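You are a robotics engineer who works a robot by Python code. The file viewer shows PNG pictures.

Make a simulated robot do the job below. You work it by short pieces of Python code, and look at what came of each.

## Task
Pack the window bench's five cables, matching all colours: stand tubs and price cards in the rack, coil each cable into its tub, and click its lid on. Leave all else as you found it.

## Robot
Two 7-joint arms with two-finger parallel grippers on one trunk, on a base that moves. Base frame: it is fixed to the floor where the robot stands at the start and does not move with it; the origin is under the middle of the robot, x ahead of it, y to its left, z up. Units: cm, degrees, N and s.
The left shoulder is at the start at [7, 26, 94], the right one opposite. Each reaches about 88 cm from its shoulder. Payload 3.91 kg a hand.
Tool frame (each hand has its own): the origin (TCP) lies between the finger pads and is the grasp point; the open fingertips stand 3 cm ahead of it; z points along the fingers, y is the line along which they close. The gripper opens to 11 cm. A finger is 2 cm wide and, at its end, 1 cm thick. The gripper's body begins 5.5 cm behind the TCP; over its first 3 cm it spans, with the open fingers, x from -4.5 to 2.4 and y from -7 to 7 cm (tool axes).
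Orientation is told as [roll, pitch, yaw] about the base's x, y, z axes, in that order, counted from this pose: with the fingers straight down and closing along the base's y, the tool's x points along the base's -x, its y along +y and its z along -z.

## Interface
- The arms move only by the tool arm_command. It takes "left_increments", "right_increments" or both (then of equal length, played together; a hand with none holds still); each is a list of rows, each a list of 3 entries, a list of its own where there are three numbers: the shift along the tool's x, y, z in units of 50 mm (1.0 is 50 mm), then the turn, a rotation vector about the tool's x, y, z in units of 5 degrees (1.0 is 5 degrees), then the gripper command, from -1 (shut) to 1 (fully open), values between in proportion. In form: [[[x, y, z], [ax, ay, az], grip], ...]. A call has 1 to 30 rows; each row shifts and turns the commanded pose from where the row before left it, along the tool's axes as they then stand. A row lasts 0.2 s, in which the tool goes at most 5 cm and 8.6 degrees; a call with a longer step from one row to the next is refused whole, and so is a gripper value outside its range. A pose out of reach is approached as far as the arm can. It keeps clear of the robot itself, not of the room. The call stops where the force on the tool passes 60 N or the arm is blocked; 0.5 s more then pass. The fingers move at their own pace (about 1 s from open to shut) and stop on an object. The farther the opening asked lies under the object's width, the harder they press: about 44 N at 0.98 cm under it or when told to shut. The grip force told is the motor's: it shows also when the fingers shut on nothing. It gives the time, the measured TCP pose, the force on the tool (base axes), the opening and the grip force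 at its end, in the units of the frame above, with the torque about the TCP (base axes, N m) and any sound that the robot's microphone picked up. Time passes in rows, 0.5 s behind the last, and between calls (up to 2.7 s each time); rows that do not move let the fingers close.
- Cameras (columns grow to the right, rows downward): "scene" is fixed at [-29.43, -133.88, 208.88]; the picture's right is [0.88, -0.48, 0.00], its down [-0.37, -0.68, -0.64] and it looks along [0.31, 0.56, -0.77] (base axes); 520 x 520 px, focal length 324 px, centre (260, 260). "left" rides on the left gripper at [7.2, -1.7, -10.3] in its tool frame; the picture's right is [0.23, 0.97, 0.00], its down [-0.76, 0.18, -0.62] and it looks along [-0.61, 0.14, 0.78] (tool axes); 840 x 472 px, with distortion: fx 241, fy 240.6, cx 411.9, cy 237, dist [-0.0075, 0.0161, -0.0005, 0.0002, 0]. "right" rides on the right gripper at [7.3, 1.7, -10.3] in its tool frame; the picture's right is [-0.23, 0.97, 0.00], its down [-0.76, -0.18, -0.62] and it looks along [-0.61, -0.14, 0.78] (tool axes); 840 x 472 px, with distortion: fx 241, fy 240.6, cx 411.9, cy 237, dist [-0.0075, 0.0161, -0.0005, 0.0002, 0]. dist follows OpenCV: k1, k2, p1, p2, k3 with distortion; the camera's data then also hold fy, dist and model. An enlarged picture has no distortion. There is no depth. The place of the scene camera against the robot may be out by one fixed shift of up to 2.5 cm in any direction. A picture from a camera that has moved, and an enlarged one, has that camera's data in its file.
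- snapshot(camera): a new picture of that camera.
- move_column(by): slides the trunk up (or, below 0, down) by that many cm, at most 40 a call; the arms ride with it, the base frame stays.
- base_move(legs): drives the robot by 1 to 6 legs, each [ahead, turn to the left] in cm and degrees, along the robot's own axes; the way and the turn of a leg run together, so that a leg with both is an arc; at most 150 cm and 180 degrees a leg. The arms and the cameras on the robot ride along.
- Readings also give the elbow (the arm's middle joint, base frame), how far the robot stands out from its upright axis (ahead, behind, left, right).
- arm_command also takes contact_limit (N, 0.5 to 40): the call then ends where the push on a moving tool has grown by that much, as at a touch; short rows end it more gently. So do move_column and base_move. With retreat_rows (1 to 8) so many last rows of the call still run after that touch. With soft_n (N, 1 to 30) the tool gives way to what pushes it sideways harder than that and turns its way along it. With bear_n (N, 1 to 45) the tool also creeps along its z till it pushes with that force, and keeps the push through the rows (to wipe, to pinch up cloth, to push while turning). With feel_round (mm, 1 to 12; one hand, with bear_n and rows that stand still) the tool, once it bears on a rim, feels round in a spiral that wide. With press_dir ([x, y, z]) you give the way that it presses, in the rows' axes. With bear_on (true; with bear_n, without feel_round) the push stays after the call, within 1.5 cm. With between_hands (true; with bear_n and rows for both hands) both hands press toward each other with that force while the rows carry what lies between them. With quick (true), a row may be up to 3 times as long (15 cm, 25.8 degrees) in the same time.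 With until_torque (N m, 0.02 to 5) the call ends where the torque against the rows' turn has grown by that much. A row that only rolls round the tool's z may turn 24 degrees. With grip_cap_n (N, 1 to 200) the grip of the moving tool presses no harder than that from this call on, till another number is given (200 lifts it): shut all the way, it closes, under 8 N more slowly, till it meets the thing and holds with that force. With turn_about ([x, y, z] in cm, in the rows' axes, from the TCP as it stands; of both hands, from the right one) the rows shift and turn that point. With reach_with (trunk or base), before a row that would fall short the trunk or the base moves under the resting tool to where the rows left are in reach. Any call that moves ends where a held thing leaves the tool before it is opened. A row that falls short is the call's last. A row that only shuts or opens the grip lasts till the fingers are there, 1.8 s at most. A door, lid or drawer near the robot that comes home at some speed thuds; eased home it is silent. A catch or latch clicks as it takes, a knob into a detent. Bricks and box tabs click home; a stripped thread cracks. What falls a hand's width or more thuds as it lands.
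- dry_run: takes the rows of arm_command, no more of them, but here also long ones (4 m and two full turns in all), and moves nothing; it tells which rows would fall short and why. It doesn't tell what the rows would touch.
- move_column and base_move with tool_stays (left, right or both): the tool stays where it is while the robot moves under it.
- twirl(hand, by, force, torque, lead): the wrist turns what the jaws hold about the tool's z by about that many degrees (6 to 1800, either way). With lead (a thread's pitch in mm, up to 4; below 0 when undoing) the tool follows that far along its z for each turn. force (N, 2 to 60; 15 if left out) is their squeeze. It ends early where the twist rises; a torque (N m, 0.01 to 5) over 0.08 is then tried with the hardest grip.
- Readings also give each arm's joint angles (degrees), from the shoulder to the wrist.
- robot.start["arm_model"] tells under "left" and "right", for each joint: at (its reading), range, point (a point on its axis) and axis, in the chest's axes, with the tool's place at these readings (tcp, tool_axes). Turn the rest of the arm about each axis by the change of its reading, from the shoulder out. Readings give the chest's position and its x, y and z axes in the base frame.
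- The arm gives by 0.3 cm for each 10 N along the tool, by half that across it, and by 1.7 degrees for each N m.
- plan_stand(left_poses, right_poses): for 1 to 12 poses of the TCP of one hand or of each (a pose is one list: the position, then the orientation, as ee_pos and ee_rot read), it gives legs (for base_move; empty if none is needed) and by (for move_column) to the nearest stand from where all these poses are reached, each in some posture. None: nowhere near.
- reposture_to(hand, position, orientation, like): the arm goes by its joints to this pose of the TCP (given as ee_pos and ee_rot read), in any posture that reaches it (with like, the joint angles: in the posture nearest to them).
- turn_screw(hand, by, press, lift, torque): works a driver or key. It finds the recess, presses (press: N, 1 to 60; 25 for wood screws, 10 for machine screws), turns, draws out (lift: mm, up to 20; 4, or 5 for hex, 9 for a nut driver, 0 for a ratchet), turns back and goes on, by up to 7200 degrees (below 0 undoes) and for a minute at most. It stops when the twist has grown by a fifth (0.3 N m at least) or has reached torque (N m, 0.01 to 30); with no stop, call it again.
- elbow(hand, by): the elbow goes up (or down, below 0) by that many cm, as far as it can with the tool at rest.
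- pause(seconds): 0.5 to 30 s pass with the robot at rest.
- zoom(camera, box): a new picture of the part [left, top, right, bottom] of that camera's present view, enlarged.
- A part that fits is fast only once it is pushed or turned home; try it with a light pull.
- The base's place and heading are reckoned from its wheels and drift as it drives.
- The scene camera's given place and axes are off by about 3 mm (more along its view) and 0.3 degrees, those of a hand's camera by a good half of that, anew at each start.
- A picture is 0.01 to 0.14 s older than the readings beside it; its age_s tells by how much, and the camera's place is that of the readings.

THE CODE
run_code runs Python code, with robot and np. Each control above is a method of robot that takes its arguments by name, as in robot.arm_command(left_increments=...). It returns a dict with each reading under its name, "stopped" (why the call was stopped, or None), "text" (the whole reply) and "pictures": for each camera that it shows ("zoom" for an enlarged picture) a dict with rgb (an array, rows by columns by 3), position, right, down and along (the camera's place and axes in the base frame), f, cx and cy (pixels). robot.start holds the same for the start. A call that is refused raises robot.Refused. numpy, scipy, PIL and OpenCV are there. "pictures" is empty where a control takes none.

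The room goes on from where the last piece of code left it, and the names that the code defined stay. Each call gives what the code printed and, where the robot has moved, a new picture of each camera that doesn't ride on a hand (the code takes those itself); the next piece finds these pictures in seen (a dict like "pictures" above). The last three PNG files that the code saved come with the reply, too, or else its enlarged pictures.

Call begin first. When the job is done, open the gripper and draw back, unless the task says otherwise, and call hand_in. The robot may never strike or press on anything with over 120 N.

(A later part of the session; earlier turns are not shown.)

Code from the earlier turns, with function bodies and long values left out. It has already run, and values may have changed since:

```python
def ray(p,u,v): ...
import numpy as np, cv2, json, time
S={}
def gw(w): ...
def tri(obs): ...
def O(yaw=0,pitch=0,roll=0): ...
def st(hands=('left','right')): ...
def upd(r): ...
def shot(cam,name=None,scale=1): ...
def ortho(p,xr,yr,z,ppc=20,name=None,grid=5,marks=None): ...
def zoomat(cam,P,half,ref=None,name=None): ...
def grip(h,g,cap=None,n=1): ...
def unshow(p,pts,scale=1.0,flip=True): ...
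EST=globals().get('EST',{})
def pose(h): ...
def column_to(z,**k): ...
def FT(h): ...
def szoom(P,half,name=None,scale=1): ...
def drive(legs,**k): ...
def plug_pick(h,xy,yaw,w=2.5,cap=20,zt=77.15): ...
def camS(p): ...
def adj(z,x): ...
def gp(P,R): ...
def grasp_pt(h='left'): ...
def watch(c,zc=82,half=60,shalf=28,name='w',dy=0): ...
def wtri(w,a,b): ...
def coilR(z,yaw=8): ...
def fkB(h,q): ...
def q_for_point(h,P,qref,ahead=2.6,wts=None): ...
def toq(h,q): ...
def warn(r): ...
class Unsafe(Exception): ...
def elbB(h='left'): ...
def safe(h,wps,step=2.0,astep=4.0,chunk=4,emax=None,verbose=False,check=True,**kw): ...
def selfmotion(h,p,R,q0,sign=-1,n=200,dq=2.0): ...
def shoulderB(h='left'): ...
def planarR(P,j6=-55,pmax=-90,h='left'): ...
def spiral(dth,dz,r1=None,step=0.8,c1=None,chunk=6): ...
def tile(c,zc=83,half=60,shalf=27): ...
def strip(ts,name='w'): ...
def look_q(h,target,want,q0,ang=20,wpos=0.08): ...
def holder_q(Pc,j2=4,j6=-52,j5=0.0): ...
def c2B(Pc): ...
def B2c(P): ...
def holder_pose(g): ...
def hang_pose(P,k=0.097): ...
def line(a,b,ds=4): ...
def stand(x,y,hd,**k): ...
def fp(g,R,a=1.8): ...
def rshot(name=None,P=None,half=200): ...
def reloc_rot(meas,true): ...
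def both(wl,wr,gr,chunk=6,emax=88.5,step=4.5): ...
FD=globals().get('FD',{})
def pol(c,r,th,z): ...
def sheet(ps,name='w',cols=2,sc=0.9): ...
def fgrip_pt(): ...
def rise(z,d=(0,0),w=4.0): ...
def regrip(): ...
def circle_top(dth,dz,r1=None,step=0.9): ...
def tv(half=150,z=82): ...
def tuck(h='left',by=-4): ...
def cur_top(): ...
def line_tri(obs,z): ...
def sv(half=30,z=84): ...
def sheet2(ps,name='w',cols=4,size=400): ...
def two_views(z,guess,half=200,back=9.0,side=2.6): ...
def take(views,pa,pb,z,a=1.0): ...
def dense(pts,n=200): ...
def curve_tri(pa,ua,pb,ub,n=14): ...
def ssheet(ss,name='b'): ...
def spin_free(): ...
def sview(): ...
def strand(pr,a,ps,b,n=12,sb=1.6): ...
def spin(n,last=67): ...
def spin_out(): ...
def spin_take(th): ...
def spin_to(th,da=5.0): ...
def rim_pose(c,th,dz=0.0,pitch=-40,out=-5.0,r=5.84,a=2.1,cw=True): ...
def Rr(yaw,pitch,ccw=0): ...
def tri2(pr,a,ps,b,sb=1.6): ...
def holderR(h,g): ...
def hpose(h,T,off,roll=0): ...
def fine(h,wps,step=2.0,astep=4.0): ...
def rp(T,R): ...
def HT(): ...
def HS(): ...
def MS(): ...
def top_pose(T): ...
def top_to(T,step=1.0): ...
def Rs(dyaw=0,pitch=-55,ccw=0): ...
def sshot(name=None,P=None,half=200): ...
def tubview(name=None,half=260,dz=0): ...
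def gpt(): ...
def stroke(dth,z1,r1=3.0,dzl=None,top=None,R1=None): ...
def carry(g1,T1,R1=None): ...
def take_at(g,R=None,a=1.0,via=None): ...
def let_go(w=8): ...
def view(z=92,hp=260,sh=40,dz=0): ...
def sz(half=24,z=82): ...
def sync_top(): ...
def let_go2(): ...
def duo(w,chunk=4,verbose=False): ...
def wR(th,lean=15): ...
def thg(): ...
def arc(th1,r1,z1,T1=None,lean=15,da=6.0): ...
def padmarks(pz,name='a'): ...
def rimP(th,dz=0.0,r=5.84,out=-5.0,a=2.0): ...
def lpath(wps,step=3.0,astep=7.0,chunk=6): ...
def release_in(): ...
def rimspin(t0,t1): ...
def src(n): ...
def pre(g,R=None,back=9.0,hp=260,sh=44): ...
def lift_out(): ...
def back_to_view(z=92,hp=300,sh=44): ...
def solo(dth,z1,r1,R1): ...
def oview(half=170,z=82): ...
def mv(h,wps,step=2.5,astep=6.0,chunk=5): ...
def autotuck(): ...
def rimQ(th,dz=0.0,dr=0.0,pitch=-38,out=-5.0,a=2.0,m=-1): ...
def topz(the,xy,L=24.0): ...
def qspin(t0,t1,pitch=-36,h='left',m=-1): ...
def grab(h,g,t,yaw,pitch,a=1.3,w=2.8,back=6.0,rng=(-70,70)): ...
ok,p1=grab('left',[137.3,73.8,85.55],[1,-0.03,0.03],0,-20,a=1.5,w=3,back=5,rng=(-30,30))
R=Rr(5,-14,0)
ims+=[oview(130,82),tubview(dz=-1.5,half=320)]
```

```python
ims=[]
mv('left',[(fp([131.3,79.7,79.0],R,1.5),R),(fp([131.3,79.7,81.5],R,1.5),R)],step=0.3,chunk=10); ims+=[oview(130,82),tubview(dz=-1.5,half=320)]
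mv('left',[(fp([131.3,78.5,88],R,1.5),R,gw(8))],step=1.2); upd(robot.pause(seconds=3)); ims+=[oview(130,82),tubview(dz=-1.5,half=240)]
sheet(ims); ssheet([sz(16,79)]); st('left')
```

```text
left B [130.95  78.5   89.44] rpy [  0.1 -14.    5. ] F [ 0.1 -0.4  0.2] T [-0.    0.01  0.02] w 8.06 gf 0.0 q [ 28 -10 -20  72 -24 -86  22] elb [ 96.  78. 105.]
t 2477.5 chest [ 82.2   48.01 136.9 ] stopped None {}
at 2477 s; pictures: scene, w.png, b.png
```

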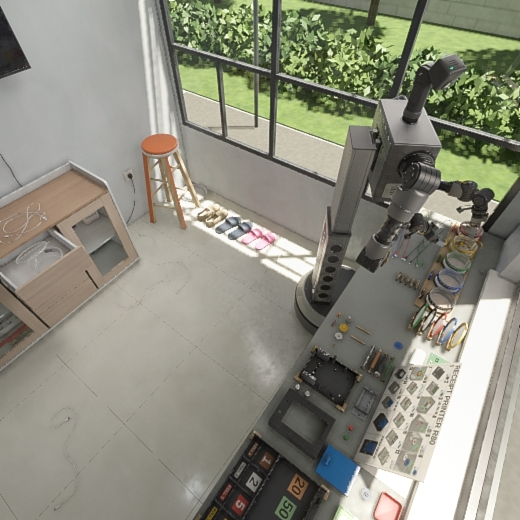

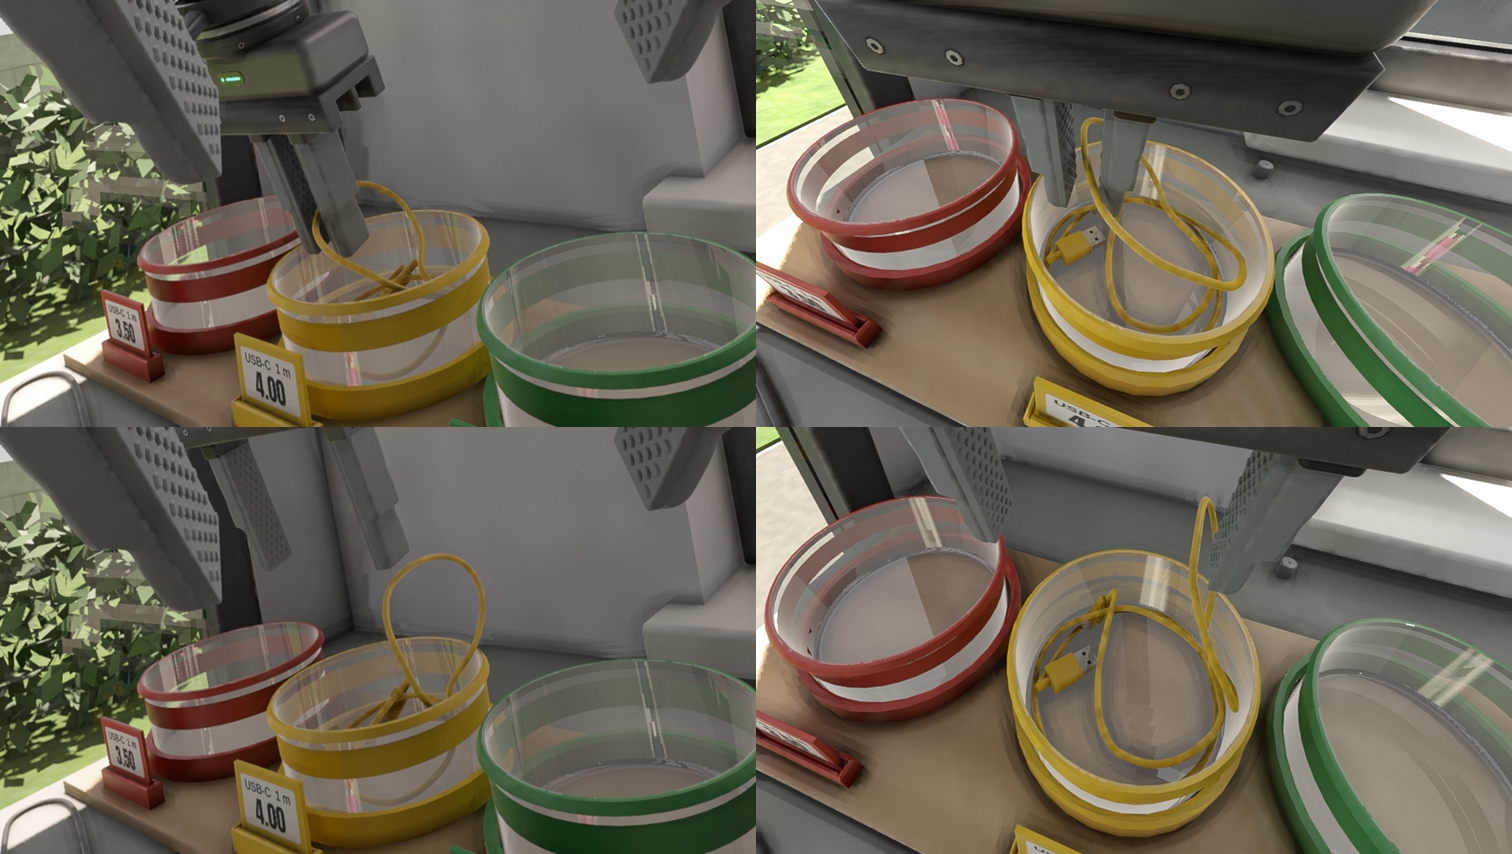

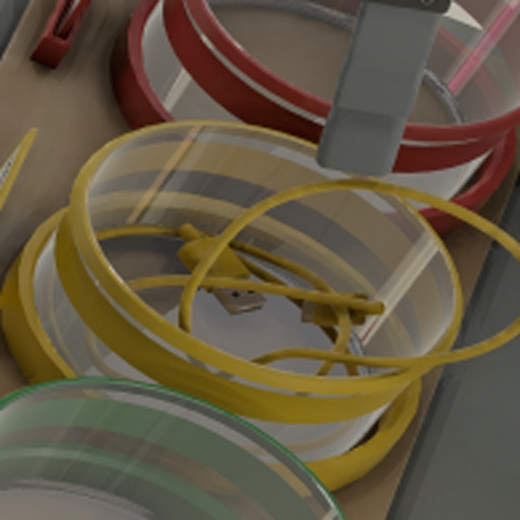

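```python
mv('left',[([127,80,95],Rr(3,-30,0))]); column_to(142.5,tool_stays='both'); EST.clear(); mv('left',[([114,78,99],O(3,-42))])
mv('right',[([119,42,100],O(5,-38),gw(10)),([121,28,100],O(-30,-28))])
v1=zoomat('right',[133,18,82],250,None,'a')
mv('right',[([130,33,98],O(-60,-22))]); v2=zoomat('right',[134,18,82],250,None,'b'); st()
```

```text
Traceback (most recent call last):
  File "code312", line 2, in <module>
    mv('right',[([119,42,100],O(5,-38),gw(10)),([121,28,100],O(-30,-28))])
    ~~^^^^^^^^^^^^^^^^^^^^^^^^^^^^^^^^^^^^^^^^^^^^^^^^^^^^^^^^^^^^^^^^^^^^
Short: right: right hand would fall short: row 3, 4, 5 (row 3: the arm would meet the robot's body; short by 1.8 cm and 5.0 degrees; another posture of the arm reaches the last pose; with reach_with the robot looks for a place from which the rows are in reach)
at 2484 s; pictures: scene
```

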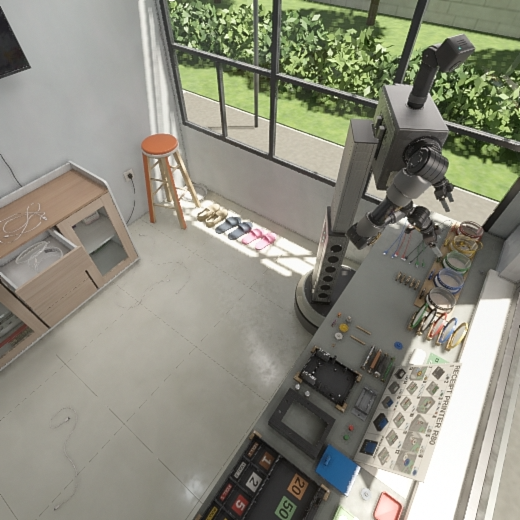

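```python
print(src('stand')); print(src('drive')); print(src('c2B')); print(src('headB')); st(); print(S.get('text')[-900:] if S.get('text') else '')
```

```text
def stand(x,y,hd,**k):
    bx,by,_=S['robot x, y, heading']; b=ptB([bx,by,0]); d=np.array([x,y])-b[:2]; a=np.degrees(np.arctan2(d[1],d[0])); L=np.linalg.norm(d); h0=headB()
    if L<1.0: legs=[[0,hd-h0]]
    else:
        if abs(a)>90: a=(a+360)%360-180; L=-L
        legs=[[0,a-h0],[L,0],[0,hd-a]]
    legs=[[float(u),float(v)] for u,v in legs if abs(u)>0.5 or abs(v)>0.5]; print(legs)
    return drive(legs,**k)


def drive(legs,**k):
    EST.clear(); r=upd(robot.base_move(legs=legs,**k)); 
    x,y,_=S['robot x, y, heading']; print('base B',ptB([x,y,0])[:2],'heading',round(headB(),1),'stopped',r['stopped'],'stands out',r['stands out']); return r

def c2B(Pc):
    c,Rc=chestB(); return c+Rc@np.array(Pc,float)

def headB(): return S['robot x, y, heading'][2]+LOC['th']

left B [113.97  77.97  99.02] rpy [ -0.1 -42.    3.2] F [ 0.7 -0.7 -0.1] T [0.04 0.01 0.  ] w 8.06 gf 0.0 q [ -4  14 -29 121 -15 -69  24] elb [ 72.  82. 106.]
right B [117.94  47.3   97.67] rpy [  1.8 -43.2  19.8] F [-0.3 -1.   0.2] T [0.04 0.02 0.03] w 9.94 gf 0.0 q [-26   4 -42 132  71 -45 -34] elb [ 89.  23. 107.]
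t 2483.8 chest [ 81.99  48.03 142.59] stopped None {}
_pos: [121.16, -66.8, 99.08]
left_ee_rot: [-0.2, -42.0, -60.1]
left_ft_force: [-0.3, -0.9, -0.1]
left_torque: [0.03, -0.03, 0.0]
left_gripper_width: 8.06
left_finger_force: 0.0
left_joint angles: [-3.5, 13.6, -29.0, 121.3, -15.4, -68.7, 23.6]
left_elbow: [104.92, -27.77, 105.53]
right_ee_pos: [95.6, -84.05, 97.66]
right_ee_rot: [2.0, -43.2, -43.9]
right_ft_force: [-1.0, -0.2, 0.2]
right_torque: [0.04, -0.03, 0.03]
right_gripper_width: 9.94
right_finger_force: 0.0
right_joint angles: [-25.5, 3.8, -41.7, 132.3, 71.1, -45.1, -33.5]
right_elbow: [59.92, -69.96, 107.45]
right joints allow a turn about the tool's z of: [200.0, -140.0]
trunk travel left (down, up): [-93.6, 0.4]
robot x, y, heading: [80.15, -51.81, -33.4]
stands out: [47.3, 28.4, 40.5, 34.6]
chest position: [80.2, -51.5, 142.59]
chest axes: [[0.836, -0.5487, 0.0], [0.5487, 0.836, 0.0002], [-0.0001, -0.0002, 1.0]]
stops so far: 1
at 2484 s; pictures: none, as the robot has not moved
```

```python
drive([[-8,0],[0,-32]])
mv('right',[([118,24,100],O(-5,-32),gw(10))]); v1=zoomat('right',[133,18,82],200,None,'a')
mv('right',[([127,32,97],O(-50,-24))]); v2=zoomat('right',[134,18,82],230,None,'b'); st()
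```

```text
base B [75.25 43.88] heading -1.4 stopped None stands out [47.3, 28.4, 40.6, 34.6]
Traceback (most recent call last):
  File "code314", line 2, in <module>
    mv('right',[([118,24,100],O(-5,-32),gw(10))]); v1=zoomat('right',[133,18,82],200,None,'a')
    ~~^^^^^^^^^^^^^^^^^^^^^^^^^^^^^^^^^^^^^^^^^^^
Short: right: right hand would fall short: row 3, 4, 5 (row 3: the arm would meet the robot's body; short by 0.8 cm and 1.0 degrees; another posture of the arm reaches the last pose; with reach_with the robot looks for a place from which the rows are in reach)
at 2487 s; pictures: scene
```

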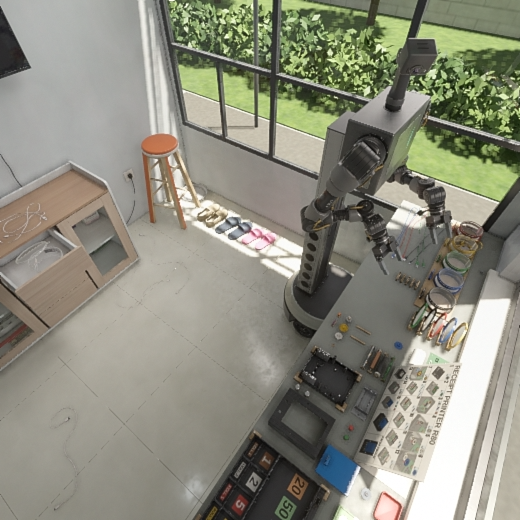

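```python
mv('right',[([118,25,97],O(-5,-44),gw(10))]); v1=zoomat('right',[133,18,82],200,None,'a')
mv('right',[([128,30,95],O(-25,-30)),([131,31,94],O(-60,-22))]); v2=zoomat('right',[134,18,82],250,None,'b'); st()
```

```text
Traceback (most recent call last):
  File "code315", line 2, in <module>
    mv('right',[([128,30,95],O(-25,-30)),([131,31,94],O(-60,-22))]); v2=zoomat('right',[134,18,82],250,None,'b'); st()
    ~~^^^^^^^^^^^^^^^^^^^^^^^^^^^^^^^^^^^^^^^^^^^^^^^^^^^^^^^^^^^^^
Short: right: right hand would fall short: row 3, 4, 5 (row 3: the arm would meet the robot's body; short by 1.1 cm and 2.0 degrees; another posture of the arm reaches the last pose; with reach_with the robot looks for a place from which the rows are in reach)
at 2489 s; pictures: scene, a.png
```

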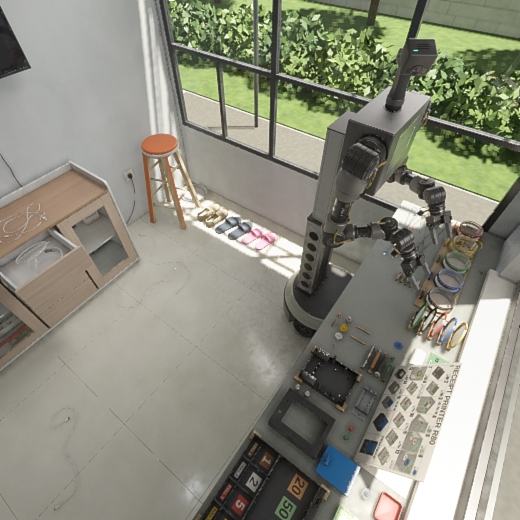

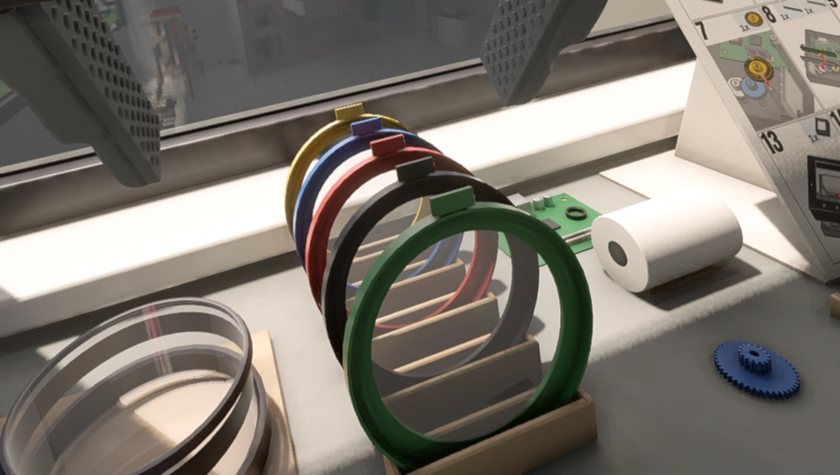

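```python
st('right'); mv('right',[([116,20,97],O(-3,-46),gw(10))])
v1=zoomat('right',[130,18,85],100,None,'a')
mv('left',[([126,42,97],O(-40,-38),gw(10)),([133,33,93],O(-72,-38))]); v2=zoomat('left',[134,18,82],220,None,'b'); st('left')
```

```text
right B [117.96  24.98  96.97] rpy [  0.  -44.   -5.1] F [0.8 0.6 0.3] T [ 0.   -0.01  0.02] w 9.94 gf 0.0 q [ -9   3 -34 118  58 -58 -26] elb [ 78.  18. 105.]
t 2488.9 chest [ 75.13  43.94 142.58] stopped None {}
left B [133.03  32.99  92.99] rpy [ -0.1 -38.  -71.9] F [ 0.6 -0.3 -0.4] T [0.03 0.02 0.  ] w 10.03 gf 0.1 q [ 36 -10 -25  49 -46 -44   2] elb [106.  62. 114.]
t 2493.7 chest [ 75.23  43.96 142.6 ] stopped None {}
at 2494 s; pictures: scene, a.png, b.png
```

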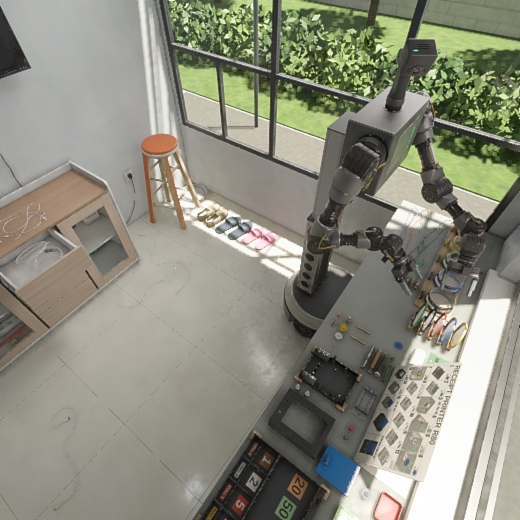

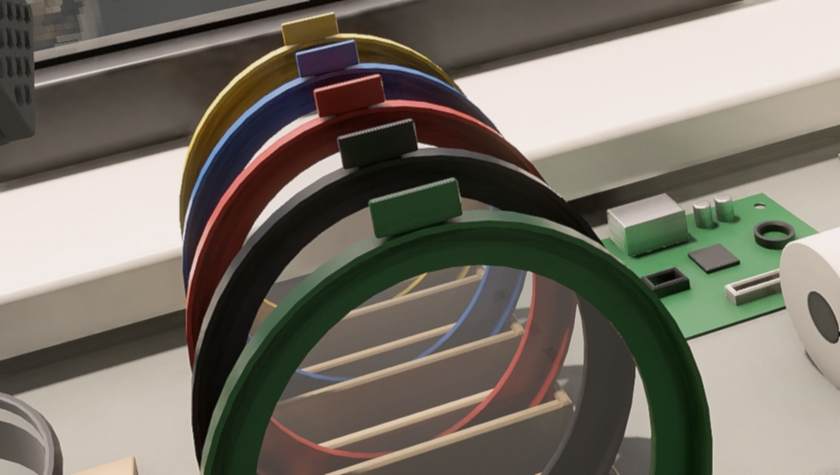

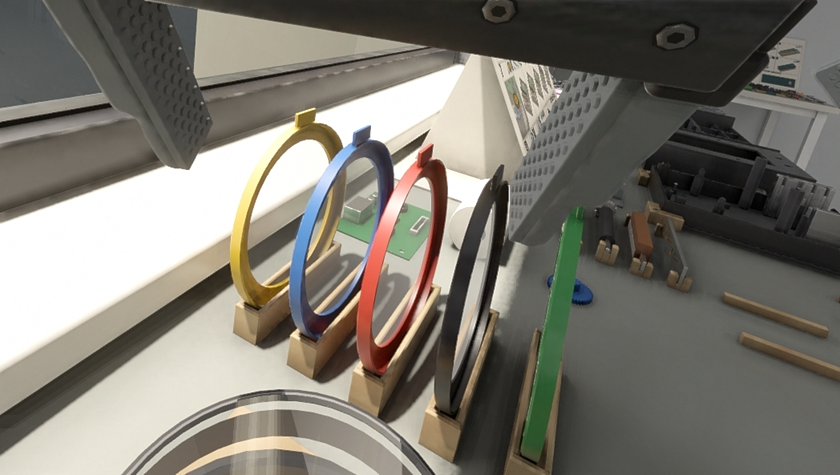

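```python
def t2(pa,a,pb,b): return tri([(pa,*unshow(pa,[a])[0]),(pb,*unshow(pb,[b])[0])])
TAB={}
for col,a1,a2,b1,b2 in (('green',(370,202),(458,180),(578,215),(583,207)),('black',(338,138),(415,120),(494,174),(503,165)),('red',(314,91),(381,75),(418,150),(432,143)),('blue',(296,53),(355,40),(354,131),(370,126)),('yellow',(282,24),(336,13),(295,113),(315,108))):
    p1,e1=t2(v1,a1,v2,b1); p2,e2=t2(v1,a2,v2,b2); TAB[col]=(p1+p2)/2; print(col,p1.round(2),p2.round(2),e1,e2,round(np.linalg.norm(p1-p2),2))
def onX(p,uv,X):
    o,d=ray(p,*unshow(p,[uv])[0]); return (o+d*(X-o[0])/d[0]).round(2)
X=TAB['green'][0]
for uv in ((376,238),(462,215),(200,470),(712,440),(470,222),(470,237),(480,265)): print(uv,onX(v1,uv,X))
z2=zoomat('left',[127,20,82],70,None,'a'); z3=zoomat('left',[139,19,85],60,None,'b')
```

```text
green [126.39  19.68  87.62] [126.21  17.57  87.49] [0.4, 0.4] [0.58, 0.58] 2.12
black [130.51  19.63  88.  ] [130.43  17.44  87.94] [0.06, 0.06] [0.11, 0.11] 2.19
red [134.77  19.67  87.99] [134.67  17.5   87.96] [0.01, 0.01] [0.07, 0.07] 2.17
blue [138.9   19.71  87.99] [138.85  17.56  87.93] [0.06, 0.06] [0.12, 0.12] 2.15
yellow [143.23  19.72  87.95] [143.1   17.54  87.94] [0.03, 0.03] [0.04, 0.04] 2.19
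(376, 238) [126.3   19.57  87.18]
(462, 215) [126.3   17.44  87.17]
(200, 470) [126.3   24.52  82.85]
(712, 440) [126.3   11.89  79.47]
(470, 222) [126.3   17.27  86.95]
(470, 237) [126.3   17.33  86.58]
(480, 265) [126.3   17.2   85.82]
at 2494 s; pictures: a.png, b.png
```

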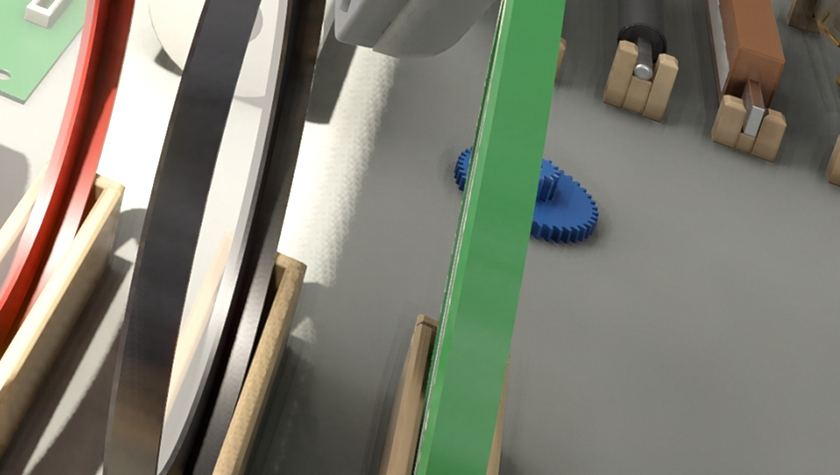

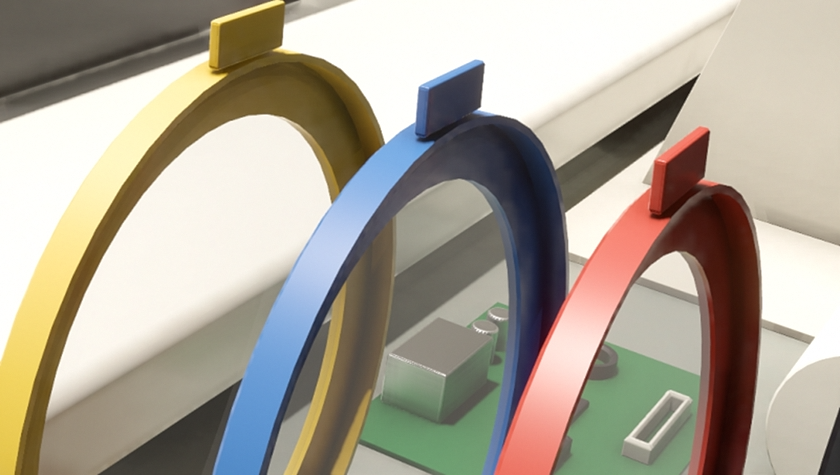

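```python
mv('left',[([128,48,97],O(-45,-42)),([122,54,99],O(-28,-45))]); mv('right',[([119,26,99],O(20,-48))])
drive([[-25,0]]); print(elbB(),elbB('right'))
mv('left',[([101,55,96],O(-40,-35))]); column_to(132); EST.clear(); autotuck()
mv('left',[([100,55,86],O(-80,-12))]); st()
v=shot('left'); ortho(v,(92,122),(44,70),74.3,30,'a',grid=2)
s=shot('scene'); zs=szoom([106,74,74],42,'c',1.6)
```

```text
base B [49.76 44.89] heading -1.2 stopped None stands out [51.8, 28.4, 36.0, 50.1]
[ 57.81  74.32 104.8 ] [ 56.66   2.16 108.33]
left B [99.95 54.94 86.02] rpy [ -0.1 -12.  -80. ] F [ 0.3  0.1 -0.1] T [-0.01 -0.02  0.05] w 10.03 gf 0.1 q [ 51  20 -63  84 -84 -32  61] elb [ 87.  81. 110.]
right B [93.59 27.03 88.69] rpy [ -0.2 -48.1  20.4] F [-0.1 -0.4  0.9] T [ 0.01 -0.   -0.01] w 9.94 gf 0.0 q [ -3  28 -33 122  -6 -58  31] elb [57.  3. 98.]
t 2506.4 chest [ 49.61  44.71 131.87] stopped None {}
at 2506 s; pictures: scene, a.png, c.png
```

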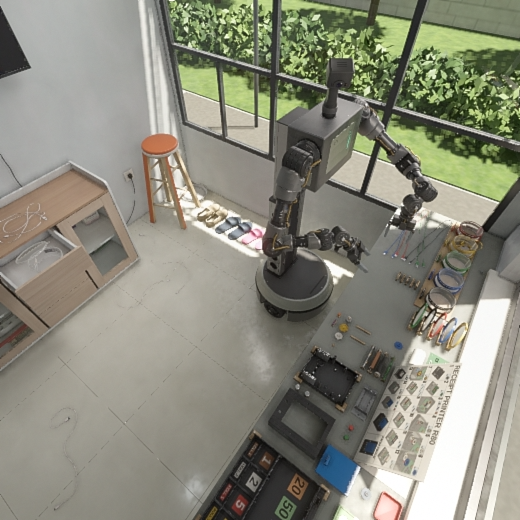

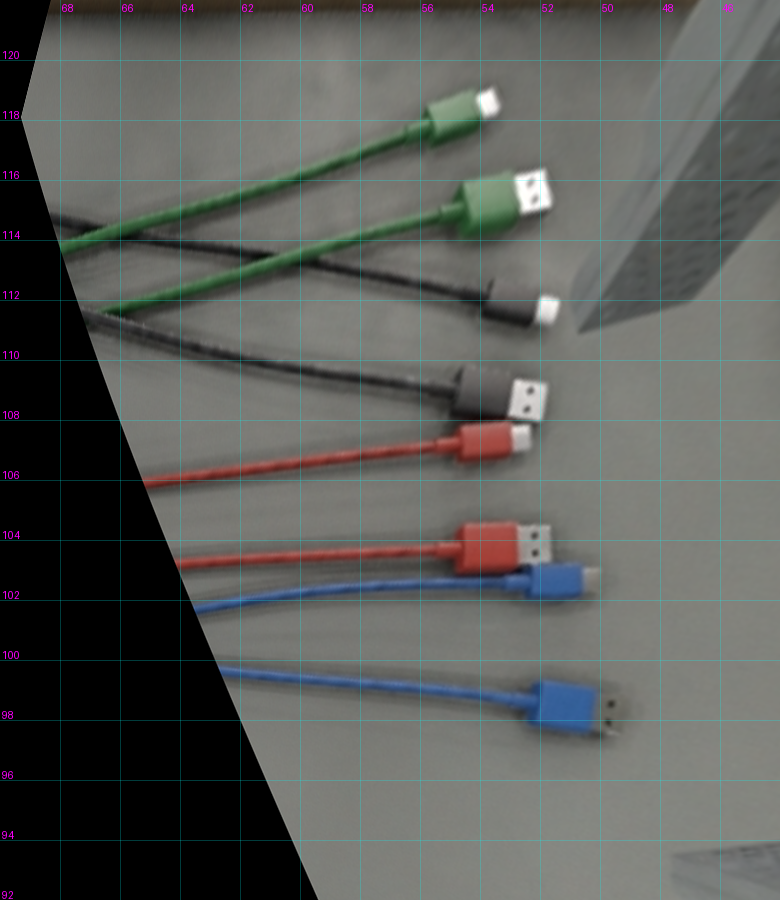

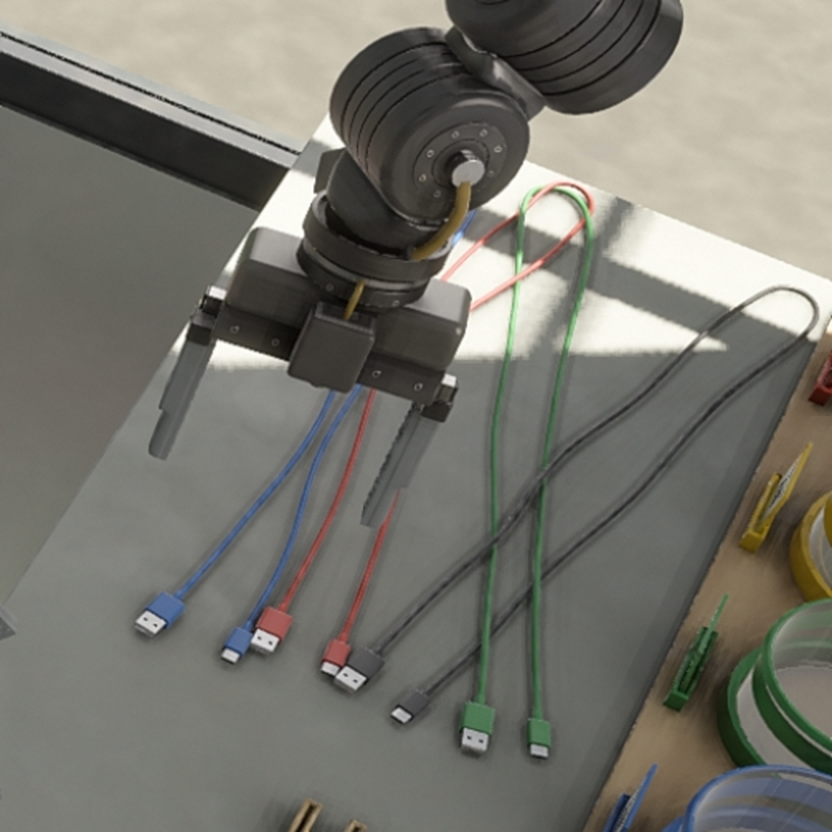

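```python
for n in ['plug_pick','grab','mv','fp','pre','take_at','carry','stroke','solo','arc','lift_out']:
    try: src(n)
    except Exception as e: print(n,e)
```

```text
at 2506 s; pictures: none, as the robot has not moved
```

```python
for n in ['O','Rr','Rs','wR','pose','hpose','holderR','top_pose','top_to','sync_top','HT','HS','MS','gpt','thg','back_to_view','let_go','rimQ','qspin','topz','pol','line','grip','gw','column_to','stand','drive']:
    try: src(n)
    except Exception as e: print(n,e)
print(FD)
```

```text
{'c': array([132.08,  76.6 ]), 'R': array([[-0.3 , -0.85,  0.43],
       [-0.49,  0.53,  0.69],
       [-0.82,  0.  , -0.57]]), 'a': 1.5, 'top': array([134.05,  75.95, 109.86]), 'th': np.float64(-137.34518984922718), 'rtop': 2.0, 'pth': np.float64(145.1610954272043), 'spun': np.float64(536.0), 'off': array([-1.64, -0.06,  1.2 ]), 'hroll': 115, 'HT': 'right', 'stuck': 0}
at 2506 s; pictures: none, as the robot has not moved
```

```python
for n in ['shot','zoomat','sshot','szoom','sz','oview','tubview','sheet','ssheet','view','strand','curve_tri','tri','tri2','t2','ray','proj','unshow','ortho','rimfit','fit3','relocate','reloc_rot']:
    try: src(n)
    except Exception as e: print(n,e)
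```

```text
at 2506 s; pictures: none, as the robot has not moved
```

```python
for n in ['plug_pick','grab','mv','fp','pre','take_at','carry','stroke','solo','arc','lift_out']:
    try: print(src(n))
    except Exception as e: print(n,e)
```

```text
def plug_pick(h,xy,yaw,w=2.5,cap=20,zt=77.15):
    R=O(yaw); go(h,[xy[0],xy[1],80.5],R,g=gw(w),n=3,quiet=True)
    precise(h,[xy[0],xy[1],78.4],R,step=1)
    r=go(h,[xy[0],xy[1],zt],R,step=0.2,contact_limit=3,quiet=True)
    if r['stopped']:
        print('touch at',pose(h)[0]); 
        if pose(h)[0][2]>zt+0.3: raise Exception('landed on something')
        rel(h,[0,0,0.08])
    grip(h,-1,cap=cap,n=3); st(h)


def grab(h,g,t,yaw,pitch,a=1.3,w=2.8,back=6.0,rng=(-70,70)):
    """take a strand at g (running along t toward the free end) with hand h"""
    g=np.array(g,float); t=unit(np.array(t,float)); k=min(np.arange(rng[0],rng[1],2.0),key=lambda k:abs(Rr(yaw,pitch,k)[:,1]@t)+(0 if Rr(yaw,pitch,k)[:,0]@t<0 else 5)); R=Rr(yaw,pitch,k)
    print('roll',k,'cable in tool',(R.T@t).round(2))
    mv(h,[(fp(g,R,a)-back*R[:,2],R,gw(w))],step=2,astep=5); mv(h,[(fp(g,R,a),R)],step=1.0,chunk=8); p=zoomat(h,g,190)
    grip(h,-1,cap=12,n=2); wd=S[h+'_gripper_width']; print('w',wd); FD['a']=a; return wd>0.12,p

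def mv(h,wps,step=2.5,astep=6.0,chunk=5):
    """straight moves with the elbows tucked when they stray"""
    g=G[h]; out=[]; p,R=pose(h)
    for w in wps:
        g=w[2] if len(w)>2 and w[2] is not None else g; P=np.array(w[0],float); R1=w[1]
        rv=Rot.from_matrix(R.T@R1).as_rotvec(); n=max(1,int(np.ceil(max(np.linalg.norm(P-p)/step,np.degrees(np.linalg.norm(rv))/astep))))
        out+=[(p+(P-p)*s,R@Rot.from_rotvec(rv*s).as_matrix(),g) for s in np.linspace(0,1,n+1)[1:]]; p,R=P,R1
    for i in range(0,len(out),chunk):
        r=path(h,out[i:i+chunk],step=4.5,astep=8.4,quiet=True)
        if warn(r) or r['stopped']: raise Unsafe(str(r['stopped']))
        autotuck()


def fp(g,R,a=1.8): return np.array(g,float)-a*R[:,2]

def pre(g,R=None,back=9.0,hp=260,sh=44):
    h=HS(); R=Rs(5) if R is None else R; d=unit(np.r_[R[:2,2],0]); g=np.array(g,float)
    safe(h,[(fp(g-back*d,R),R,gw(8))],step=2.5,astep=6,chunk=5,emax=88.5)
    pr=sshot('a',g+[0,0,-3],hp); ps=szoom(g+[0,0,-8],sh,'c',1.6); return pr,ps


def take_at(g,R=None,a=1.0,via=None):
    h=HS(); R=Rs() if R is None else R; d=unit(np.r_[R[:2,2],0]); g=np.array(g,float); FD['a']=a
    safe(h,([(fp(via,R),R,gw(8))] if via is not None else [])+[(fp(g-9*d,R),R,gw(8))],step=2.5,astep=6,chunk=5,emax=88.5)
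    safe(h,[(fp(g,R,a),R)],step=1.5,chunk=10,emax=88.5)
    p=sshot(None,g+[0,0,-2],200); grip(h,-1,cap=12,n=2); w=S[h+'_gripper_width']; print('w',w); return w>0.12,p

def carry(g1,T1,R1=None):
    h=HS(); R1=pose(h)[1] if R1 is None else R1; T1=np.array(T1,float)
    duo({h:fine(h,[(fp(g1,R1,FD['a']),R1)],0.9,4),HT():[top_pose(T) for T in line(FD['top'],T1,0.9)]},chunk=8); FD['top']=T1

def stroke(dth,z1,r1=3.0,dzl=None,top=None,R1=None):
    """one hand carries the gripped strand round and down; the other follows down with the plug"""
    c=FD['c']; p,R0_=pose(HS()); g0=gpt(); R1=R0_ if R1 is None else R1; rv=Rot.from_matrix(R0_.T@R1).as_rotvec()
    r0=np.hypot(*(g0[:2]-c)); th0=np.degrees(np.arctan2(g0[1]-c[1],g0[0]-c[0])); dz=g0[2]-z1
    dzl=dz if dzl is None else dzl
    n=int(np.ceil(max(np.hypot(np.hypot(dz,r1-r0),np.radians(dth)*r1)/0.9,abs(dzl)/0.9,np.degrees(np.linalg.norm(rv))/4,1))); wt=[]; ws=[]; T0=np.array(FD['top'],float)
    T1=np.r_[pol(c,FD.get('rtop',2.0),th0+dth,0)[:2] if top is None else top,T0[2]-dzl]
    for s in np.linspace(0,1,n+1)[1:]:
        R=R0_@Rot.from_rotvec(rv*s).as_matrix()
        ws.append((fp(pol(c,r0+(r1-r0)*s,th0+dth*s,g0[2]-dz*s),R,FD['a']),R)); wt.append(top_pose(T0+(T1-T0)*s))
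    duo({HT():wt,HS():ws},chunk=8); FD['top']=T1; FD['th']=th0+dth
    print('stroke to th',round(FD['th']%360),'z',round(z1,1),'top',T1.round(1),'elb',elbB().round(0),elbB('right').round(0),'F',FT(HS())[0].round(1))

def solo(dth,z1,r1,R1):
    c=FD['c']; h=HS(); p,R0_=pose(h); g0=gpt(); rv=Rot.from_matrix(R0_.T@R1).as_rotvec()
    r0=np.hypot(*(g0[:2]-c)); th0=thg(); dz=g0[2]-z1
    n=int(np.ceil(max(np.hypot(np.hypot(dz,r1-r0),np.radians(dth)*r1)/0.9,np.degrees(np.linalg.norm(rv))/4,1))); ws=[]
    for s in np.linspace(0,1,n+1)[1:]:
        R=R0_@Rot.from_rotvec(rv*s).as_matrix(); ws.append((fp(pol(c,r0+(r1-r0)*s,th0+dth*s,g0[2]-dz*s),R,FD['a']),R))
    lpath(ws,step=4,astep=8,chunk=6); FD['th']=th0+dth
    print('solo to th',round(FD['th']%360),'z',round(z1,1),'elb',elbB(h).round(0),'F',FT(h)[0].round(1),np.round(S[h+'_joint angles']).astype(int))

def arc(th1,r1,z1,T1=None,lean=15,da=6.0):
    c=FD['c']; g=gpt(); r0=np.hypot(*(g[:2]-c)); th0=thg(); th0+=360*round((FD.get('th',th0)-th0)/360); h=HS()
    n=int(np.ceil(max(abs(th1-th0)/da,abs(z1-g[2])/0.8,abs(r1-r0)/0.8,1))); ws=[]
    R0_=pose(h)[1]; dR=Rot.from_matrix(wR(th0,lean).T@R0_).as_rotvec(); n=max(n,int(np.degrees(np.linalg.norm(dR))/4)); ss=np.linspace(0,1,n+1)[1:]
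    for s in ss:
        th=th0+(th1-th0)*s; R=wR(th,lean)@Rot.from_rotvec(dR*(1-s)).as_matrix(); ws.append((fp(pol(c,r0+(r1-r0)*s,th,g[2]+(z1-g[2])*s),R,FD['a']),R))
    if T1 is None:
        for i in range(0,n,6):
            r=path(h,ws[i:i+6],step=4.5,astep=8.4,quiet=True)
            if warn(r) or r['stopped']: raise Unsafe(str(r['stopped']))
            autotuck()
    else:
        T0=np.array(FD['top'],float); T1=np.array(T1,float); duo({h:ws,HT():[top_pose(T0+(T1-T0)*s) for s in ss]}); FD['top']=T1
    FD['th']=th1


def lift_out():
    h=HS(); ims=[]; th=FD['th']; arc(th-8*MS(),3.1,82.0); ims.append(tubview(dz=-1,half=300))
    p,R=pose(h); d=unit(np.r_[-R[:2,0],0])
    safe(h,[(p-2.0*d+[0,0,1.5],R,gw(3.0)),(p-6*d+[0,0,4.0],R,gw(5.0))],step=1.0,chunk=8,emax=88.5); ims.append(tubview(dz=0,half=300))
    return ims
at 2506 s; pictures: none, as the robot has not moved
```

```python
for n in ['O','Rr','Rs','wR','pose','hpose','holderR','top_pose','top_to','sync_top','HT','HS','MS','gpt','thg','back_to_view','let_go','rimQ','qspin','topz','pol','line','grip','gw','column_to','stand','drive']:
    try: print(src(n))
    except Exception as e: print(n,e)
```

```text
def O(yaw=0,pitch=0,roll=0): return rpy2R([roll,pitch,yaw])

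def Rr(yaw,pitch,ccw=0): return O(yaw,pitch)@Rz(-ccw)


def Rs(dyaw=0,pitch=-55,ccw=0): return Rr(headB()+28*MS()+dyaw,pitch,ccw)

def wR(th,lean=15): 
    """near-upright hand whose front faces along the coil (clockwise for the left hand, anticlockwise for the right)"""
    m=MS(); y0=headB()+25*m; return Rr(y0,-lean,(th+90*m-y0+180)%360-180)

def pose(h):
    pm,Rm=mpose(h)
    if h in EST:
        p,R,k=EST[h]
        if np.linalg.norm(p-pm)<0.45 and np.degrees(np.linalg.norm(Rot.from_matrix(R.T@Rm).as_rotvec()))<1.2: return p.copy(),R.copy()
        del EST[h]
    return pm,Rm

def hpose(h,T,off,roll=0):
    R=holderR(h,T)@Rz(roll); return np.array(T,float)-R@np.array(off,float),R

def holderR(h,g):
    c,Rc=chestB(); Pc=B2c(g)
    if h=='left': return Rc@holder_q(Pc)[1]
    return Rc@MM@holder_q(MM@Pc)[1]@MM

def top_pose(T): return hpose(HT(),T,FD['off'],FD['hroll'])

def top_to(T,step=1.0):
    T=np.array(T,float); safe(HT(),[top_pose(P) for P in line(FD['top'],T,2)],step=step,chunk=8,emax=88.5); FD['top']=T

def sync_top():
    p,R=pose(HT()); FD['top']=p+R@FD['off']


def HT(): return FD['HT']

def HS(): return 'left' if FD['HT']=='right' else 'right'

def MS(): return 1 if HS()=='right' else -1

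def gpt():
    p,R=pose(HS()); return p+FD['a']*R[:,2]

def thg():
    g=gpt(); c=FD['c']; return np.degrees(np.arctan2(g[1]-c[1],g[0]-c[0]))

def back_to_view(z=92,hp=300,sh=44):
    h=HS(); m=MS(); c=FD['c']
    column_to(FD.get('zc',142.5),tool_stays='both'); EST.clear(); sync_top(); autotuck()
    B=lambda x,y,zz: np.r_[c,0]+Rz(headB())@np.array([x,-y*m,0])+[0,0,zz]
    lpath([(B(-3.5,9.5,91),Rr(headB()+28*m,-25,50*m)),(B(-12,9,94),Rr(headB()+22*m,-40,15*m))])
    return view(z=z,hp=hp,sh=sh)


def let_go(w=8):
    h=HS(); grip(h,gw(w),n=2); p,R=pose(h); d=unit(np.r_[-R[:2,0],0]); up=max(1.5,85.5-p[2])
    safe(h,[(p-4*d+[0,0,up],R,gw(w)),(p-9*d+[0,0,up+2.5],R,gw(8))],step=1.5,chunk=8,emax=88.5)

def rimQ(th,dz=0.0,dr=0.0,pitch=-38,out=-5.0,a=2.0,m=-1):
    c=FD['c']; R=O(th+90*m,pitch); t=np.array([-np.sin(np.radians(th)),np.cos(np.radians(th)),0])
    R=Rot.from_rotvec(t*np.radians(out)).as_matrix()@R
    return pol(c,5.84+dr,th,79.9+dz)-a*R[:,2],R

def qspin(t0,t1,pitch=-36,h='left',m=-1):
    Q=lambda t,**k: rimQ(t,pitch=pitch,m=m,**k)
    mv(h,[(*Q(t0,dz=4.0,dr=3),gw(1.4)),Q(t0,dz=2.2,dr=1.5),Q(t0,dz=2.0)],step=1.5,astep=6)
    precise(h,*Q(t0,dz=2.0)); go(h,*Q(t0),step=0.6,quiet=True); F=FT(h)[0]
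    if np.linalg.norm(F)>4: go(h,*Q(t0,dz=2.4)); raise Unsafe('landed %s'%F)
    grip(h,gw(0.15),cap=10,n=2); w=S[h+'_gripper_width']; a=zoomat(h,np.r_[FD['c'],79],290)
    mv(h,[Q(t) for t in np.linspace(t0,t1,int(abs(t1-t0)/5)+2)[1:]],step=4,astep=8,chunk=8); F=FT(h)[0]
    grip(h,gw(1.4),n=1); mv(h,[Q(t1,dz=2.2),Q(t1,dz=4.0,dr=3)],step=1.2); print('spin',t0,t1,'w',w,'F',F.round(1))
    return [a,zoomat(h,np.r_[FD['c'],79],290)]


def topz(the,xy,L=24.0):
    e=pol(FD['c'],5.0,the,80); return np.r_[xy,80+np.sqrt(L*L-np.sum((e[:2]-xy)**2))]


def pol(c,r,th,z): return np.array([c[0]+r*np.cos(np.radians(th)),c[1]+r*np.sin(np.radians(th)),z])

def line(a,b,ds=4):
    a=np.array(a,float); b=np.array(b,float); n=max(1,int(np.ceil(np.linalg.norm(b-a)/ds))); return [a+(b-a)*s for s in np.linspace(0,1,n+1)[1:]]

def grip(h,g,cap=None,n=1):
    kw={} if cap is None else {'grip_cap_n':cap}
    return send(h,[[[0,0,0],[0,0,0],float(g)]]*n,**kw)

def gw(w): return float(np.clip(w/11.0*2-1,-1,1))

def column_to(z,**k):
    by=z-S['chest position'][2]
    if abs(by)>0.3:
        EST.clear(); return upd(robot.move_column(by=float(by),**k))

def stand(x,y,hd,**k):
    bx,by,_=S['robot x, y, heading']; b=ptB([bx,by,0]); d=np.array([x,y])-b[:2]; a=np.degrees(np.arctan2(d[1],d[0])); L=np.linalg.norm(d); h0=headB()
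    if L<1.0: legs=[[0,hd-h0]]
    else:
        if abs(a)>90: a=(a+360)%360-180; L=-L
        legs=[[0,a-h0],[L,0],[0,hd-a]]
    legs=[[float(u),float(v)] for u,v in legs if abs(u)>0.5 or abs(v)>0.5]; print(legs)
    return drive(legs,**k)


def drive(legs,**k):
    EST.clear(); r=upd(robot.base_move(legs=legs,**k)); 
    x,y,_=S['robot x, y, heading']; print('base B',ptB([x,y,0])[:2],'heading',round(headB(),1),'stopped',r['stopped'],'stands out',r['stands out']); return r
at 2506 s; pictures: none, as the robot has not moved
```

```python
for n in ['shot','zoomat','sshot','szoom','oview','tubview','sheet','ssheet','view','strand','curve_tri','t2','ray','proj','unshow','ortho','rimfit','fit3','relocate','reloc_rot']:
    try: print(src(n))
    except Exception as e: print(n,e)
```

```text
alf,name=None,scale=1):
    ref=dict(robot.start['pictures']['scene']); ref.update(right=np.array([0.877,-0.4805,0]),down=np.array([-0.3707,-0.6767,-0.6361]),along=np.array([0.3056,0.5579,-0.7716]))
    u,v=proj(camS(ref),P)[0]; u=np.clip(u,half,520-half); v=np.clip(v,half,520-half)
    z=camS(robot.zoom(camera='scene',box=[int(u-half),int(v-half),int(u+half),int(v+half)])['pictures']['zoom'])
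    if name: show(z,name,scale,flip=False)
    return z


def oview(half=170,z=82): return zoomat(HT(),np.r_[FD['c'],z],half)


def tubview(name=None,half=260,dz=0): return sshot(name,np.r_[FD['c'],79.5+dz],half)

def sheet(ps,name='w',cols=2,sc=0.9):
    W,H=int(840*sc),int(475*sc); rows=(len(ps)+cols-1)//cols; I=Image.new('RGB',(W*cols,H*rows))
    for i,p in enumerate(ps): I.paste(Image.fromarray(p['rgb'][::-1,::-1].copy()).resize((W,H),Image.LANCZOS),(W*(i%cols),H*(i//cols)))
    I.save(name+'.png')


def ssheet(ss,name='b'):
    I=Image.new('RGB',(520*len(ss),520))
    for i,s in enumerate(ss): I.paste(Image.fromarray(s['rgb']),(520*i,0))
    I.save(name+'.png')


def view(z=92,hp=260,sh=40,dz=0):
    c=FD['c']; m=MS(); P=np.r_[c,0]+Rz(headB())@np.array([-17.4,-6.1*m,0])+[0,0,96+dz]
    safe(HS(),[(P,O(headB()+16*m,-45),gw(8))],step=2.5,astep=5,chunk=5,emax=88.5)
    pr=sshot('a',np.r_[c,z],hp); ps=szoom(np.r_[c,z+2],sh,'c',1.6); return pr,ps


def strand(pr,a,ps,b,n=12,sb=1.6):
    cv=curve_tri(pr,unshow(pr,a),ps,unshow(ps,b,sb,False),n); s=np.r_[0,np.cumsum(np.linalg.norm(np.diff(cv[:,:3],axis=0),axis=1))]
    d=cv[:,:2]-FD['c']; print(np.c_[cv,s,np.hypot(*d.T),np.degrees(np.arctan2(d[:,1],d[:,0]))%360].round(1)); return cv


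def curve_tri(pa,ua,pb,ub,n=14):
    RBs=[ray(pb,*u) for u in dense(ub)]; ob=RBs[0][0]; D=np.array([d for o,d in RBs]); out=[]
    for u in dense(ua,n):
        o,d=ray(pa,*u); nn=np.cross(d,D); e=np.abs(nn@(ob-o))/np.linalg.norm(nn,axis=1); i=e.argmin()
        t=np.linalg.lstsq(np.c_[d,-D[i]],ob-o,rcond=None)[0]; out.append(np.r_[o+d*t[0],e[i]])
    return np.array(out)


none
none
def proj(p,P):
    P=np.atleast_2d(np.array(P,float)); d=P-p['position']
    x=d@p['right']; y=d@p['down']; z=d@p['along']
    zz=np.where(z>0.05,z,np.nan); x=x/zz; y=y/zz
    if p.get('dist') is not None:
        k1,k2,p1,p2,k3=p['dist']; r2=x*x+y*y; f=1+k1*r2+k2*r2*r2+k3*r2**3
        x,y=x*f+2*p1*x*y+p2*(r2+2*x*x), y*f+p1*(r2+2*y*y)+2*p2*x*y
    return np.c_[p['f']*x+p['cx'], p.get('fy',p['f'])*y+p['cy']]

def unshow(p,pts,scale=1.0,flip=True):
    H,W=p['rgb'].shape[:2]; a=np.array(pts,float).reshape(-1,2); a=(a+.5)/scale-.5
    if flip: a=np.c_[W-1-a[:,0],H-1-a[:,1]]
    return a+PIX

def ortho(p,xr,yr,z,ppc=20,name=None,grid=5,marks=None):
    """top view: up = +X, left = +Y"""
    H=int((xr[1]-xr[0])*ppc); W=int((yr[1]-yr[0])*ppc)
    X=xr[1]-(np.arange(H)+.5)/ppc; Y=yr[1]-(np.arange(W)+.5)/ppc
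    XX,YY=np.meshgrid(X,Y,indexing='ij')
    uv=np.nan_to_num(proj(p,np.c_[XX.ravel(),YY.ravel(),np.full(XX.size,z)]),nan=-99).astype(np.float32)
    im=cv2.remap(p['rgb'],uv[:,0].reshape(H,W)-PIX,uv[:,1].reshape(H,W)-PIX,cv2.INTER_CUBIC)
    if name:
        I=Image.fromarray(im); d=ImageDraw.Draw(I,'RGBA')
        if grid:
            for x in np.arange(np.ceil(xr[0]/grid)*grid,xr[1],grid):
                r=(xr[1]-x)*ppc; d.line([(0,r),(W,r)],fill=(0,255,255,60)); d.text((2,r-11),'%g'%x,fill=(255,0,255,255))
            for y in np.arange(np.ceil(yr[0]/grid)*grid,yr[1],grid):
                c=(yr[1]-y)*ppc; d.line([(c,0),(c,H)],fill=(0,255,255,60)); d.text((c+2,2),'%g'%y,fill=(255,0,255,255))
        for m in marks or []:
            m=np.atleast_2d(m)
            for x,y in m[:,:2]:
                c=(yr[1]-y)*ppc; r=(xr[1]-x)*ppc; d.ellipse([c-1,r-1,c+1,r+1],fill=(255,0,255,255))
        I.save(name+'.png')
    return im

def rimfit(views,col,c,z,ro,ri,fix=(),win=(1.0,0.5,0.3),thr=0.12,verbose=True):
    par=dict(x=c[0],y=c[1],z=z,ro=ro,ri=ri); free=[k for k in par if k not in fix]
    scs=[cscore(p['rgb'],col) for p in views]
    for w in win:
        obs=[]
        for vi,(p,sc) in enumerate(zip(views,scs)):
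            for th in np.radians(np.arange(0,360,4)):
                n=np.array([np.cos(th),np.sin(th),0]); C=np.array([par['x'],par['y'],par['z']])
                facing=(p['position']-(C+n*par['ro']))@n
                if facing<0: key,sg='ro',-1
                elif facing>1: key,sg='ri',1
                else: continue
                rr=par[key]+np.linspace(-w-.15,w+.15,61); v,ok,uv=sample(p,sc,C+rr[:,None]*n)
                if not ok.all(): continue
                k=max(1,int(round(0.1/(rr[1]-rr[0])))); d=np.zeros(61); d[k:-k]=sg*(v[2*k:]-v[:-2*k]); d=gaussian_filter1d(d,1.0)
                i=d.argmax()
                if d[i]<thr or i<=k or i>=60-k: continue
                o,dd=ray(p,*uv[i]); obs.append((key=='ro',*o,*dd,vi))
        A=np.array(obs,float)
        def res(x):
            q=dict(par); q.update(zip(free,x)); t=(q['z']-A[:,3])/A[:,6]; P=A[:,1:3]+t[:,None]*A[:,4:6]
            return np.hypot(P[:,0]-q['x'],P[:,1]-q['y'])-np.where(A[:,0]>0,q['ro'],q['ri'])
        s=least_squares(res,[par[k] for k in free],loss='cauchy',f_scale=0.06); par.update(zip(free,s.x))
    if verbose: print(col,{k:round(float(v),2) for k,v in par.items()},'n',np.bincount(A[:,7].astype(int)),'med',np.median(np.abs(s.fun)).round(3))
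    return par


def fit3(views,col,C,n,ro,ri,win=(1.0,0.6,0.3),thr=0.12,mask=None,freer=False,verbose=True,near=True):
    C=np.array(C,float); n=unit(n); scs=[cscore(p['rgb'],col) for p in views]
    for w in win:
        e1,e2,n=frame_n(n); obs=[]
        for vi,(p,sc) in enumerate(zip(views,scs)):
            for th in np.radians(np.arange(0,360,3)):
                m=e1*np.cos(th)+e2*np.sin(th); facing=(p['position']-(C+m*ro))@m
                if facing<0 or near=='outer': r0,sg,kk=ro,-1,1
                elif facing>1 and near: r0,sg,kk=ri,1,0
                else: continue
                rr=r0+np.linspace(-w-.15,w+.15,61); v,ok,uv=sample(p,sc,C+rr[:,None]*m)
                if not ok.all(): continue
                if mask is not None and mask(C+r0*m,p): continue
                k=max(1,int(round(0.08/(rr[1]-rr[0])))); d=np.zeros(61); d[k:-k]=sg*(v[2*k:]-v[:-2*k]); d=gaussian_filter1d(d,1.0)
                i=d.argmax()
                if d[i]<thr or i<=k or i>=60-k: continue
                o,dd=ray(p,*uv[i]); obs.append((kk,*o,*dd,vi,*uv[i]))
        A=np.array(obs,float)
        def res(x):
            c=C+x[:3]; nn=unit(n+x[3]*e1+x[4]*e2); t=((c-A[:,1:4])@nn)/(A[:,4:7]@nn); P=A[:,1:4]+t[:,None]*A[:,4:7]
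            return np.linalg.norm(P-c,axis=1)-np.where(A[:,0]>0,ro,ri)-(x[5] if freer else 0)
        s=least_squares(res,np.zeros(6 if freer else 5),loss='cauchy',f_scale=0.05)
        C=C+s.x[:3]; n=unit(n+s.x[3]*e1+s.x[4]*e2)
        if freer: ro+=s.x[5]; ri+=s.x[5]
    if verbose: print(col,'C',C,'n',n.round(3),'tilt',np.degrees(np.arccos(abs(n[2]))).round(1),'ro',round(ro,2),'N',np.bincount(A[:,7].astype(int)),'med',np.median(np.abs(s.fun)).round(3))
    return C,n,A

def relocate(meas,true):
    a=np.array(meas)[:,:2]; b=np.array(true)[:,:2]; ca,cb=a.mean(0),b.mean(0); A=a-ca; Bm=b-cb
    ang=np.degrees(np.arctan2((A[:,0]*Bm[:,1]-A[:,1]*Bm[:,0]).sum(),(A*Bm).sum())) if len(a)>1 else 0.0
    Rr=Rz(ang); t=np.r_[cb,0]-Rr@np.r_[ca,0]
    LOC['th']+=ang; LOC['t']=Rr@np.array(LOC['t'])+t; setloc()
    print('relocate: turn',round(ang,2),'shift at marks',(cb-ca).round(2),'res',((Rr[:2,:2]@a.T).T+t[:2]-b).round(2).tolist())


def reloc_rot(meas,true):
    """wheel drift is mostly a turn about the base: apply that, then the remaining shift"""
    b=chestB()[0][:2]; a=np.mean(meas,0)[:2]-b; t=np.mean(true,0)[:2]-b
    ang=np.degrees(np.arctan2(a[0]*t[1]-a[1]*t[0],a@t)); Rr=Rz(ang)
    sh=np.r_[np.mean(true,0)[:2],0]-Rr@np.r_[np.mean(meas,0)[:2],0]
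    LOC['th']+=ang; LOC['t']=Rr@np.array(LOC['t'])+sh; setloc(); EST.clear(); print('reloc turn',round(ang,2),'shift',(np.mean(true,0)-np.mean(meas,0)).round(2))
at 2506 s; pictures: none, as the robot has not moved
```

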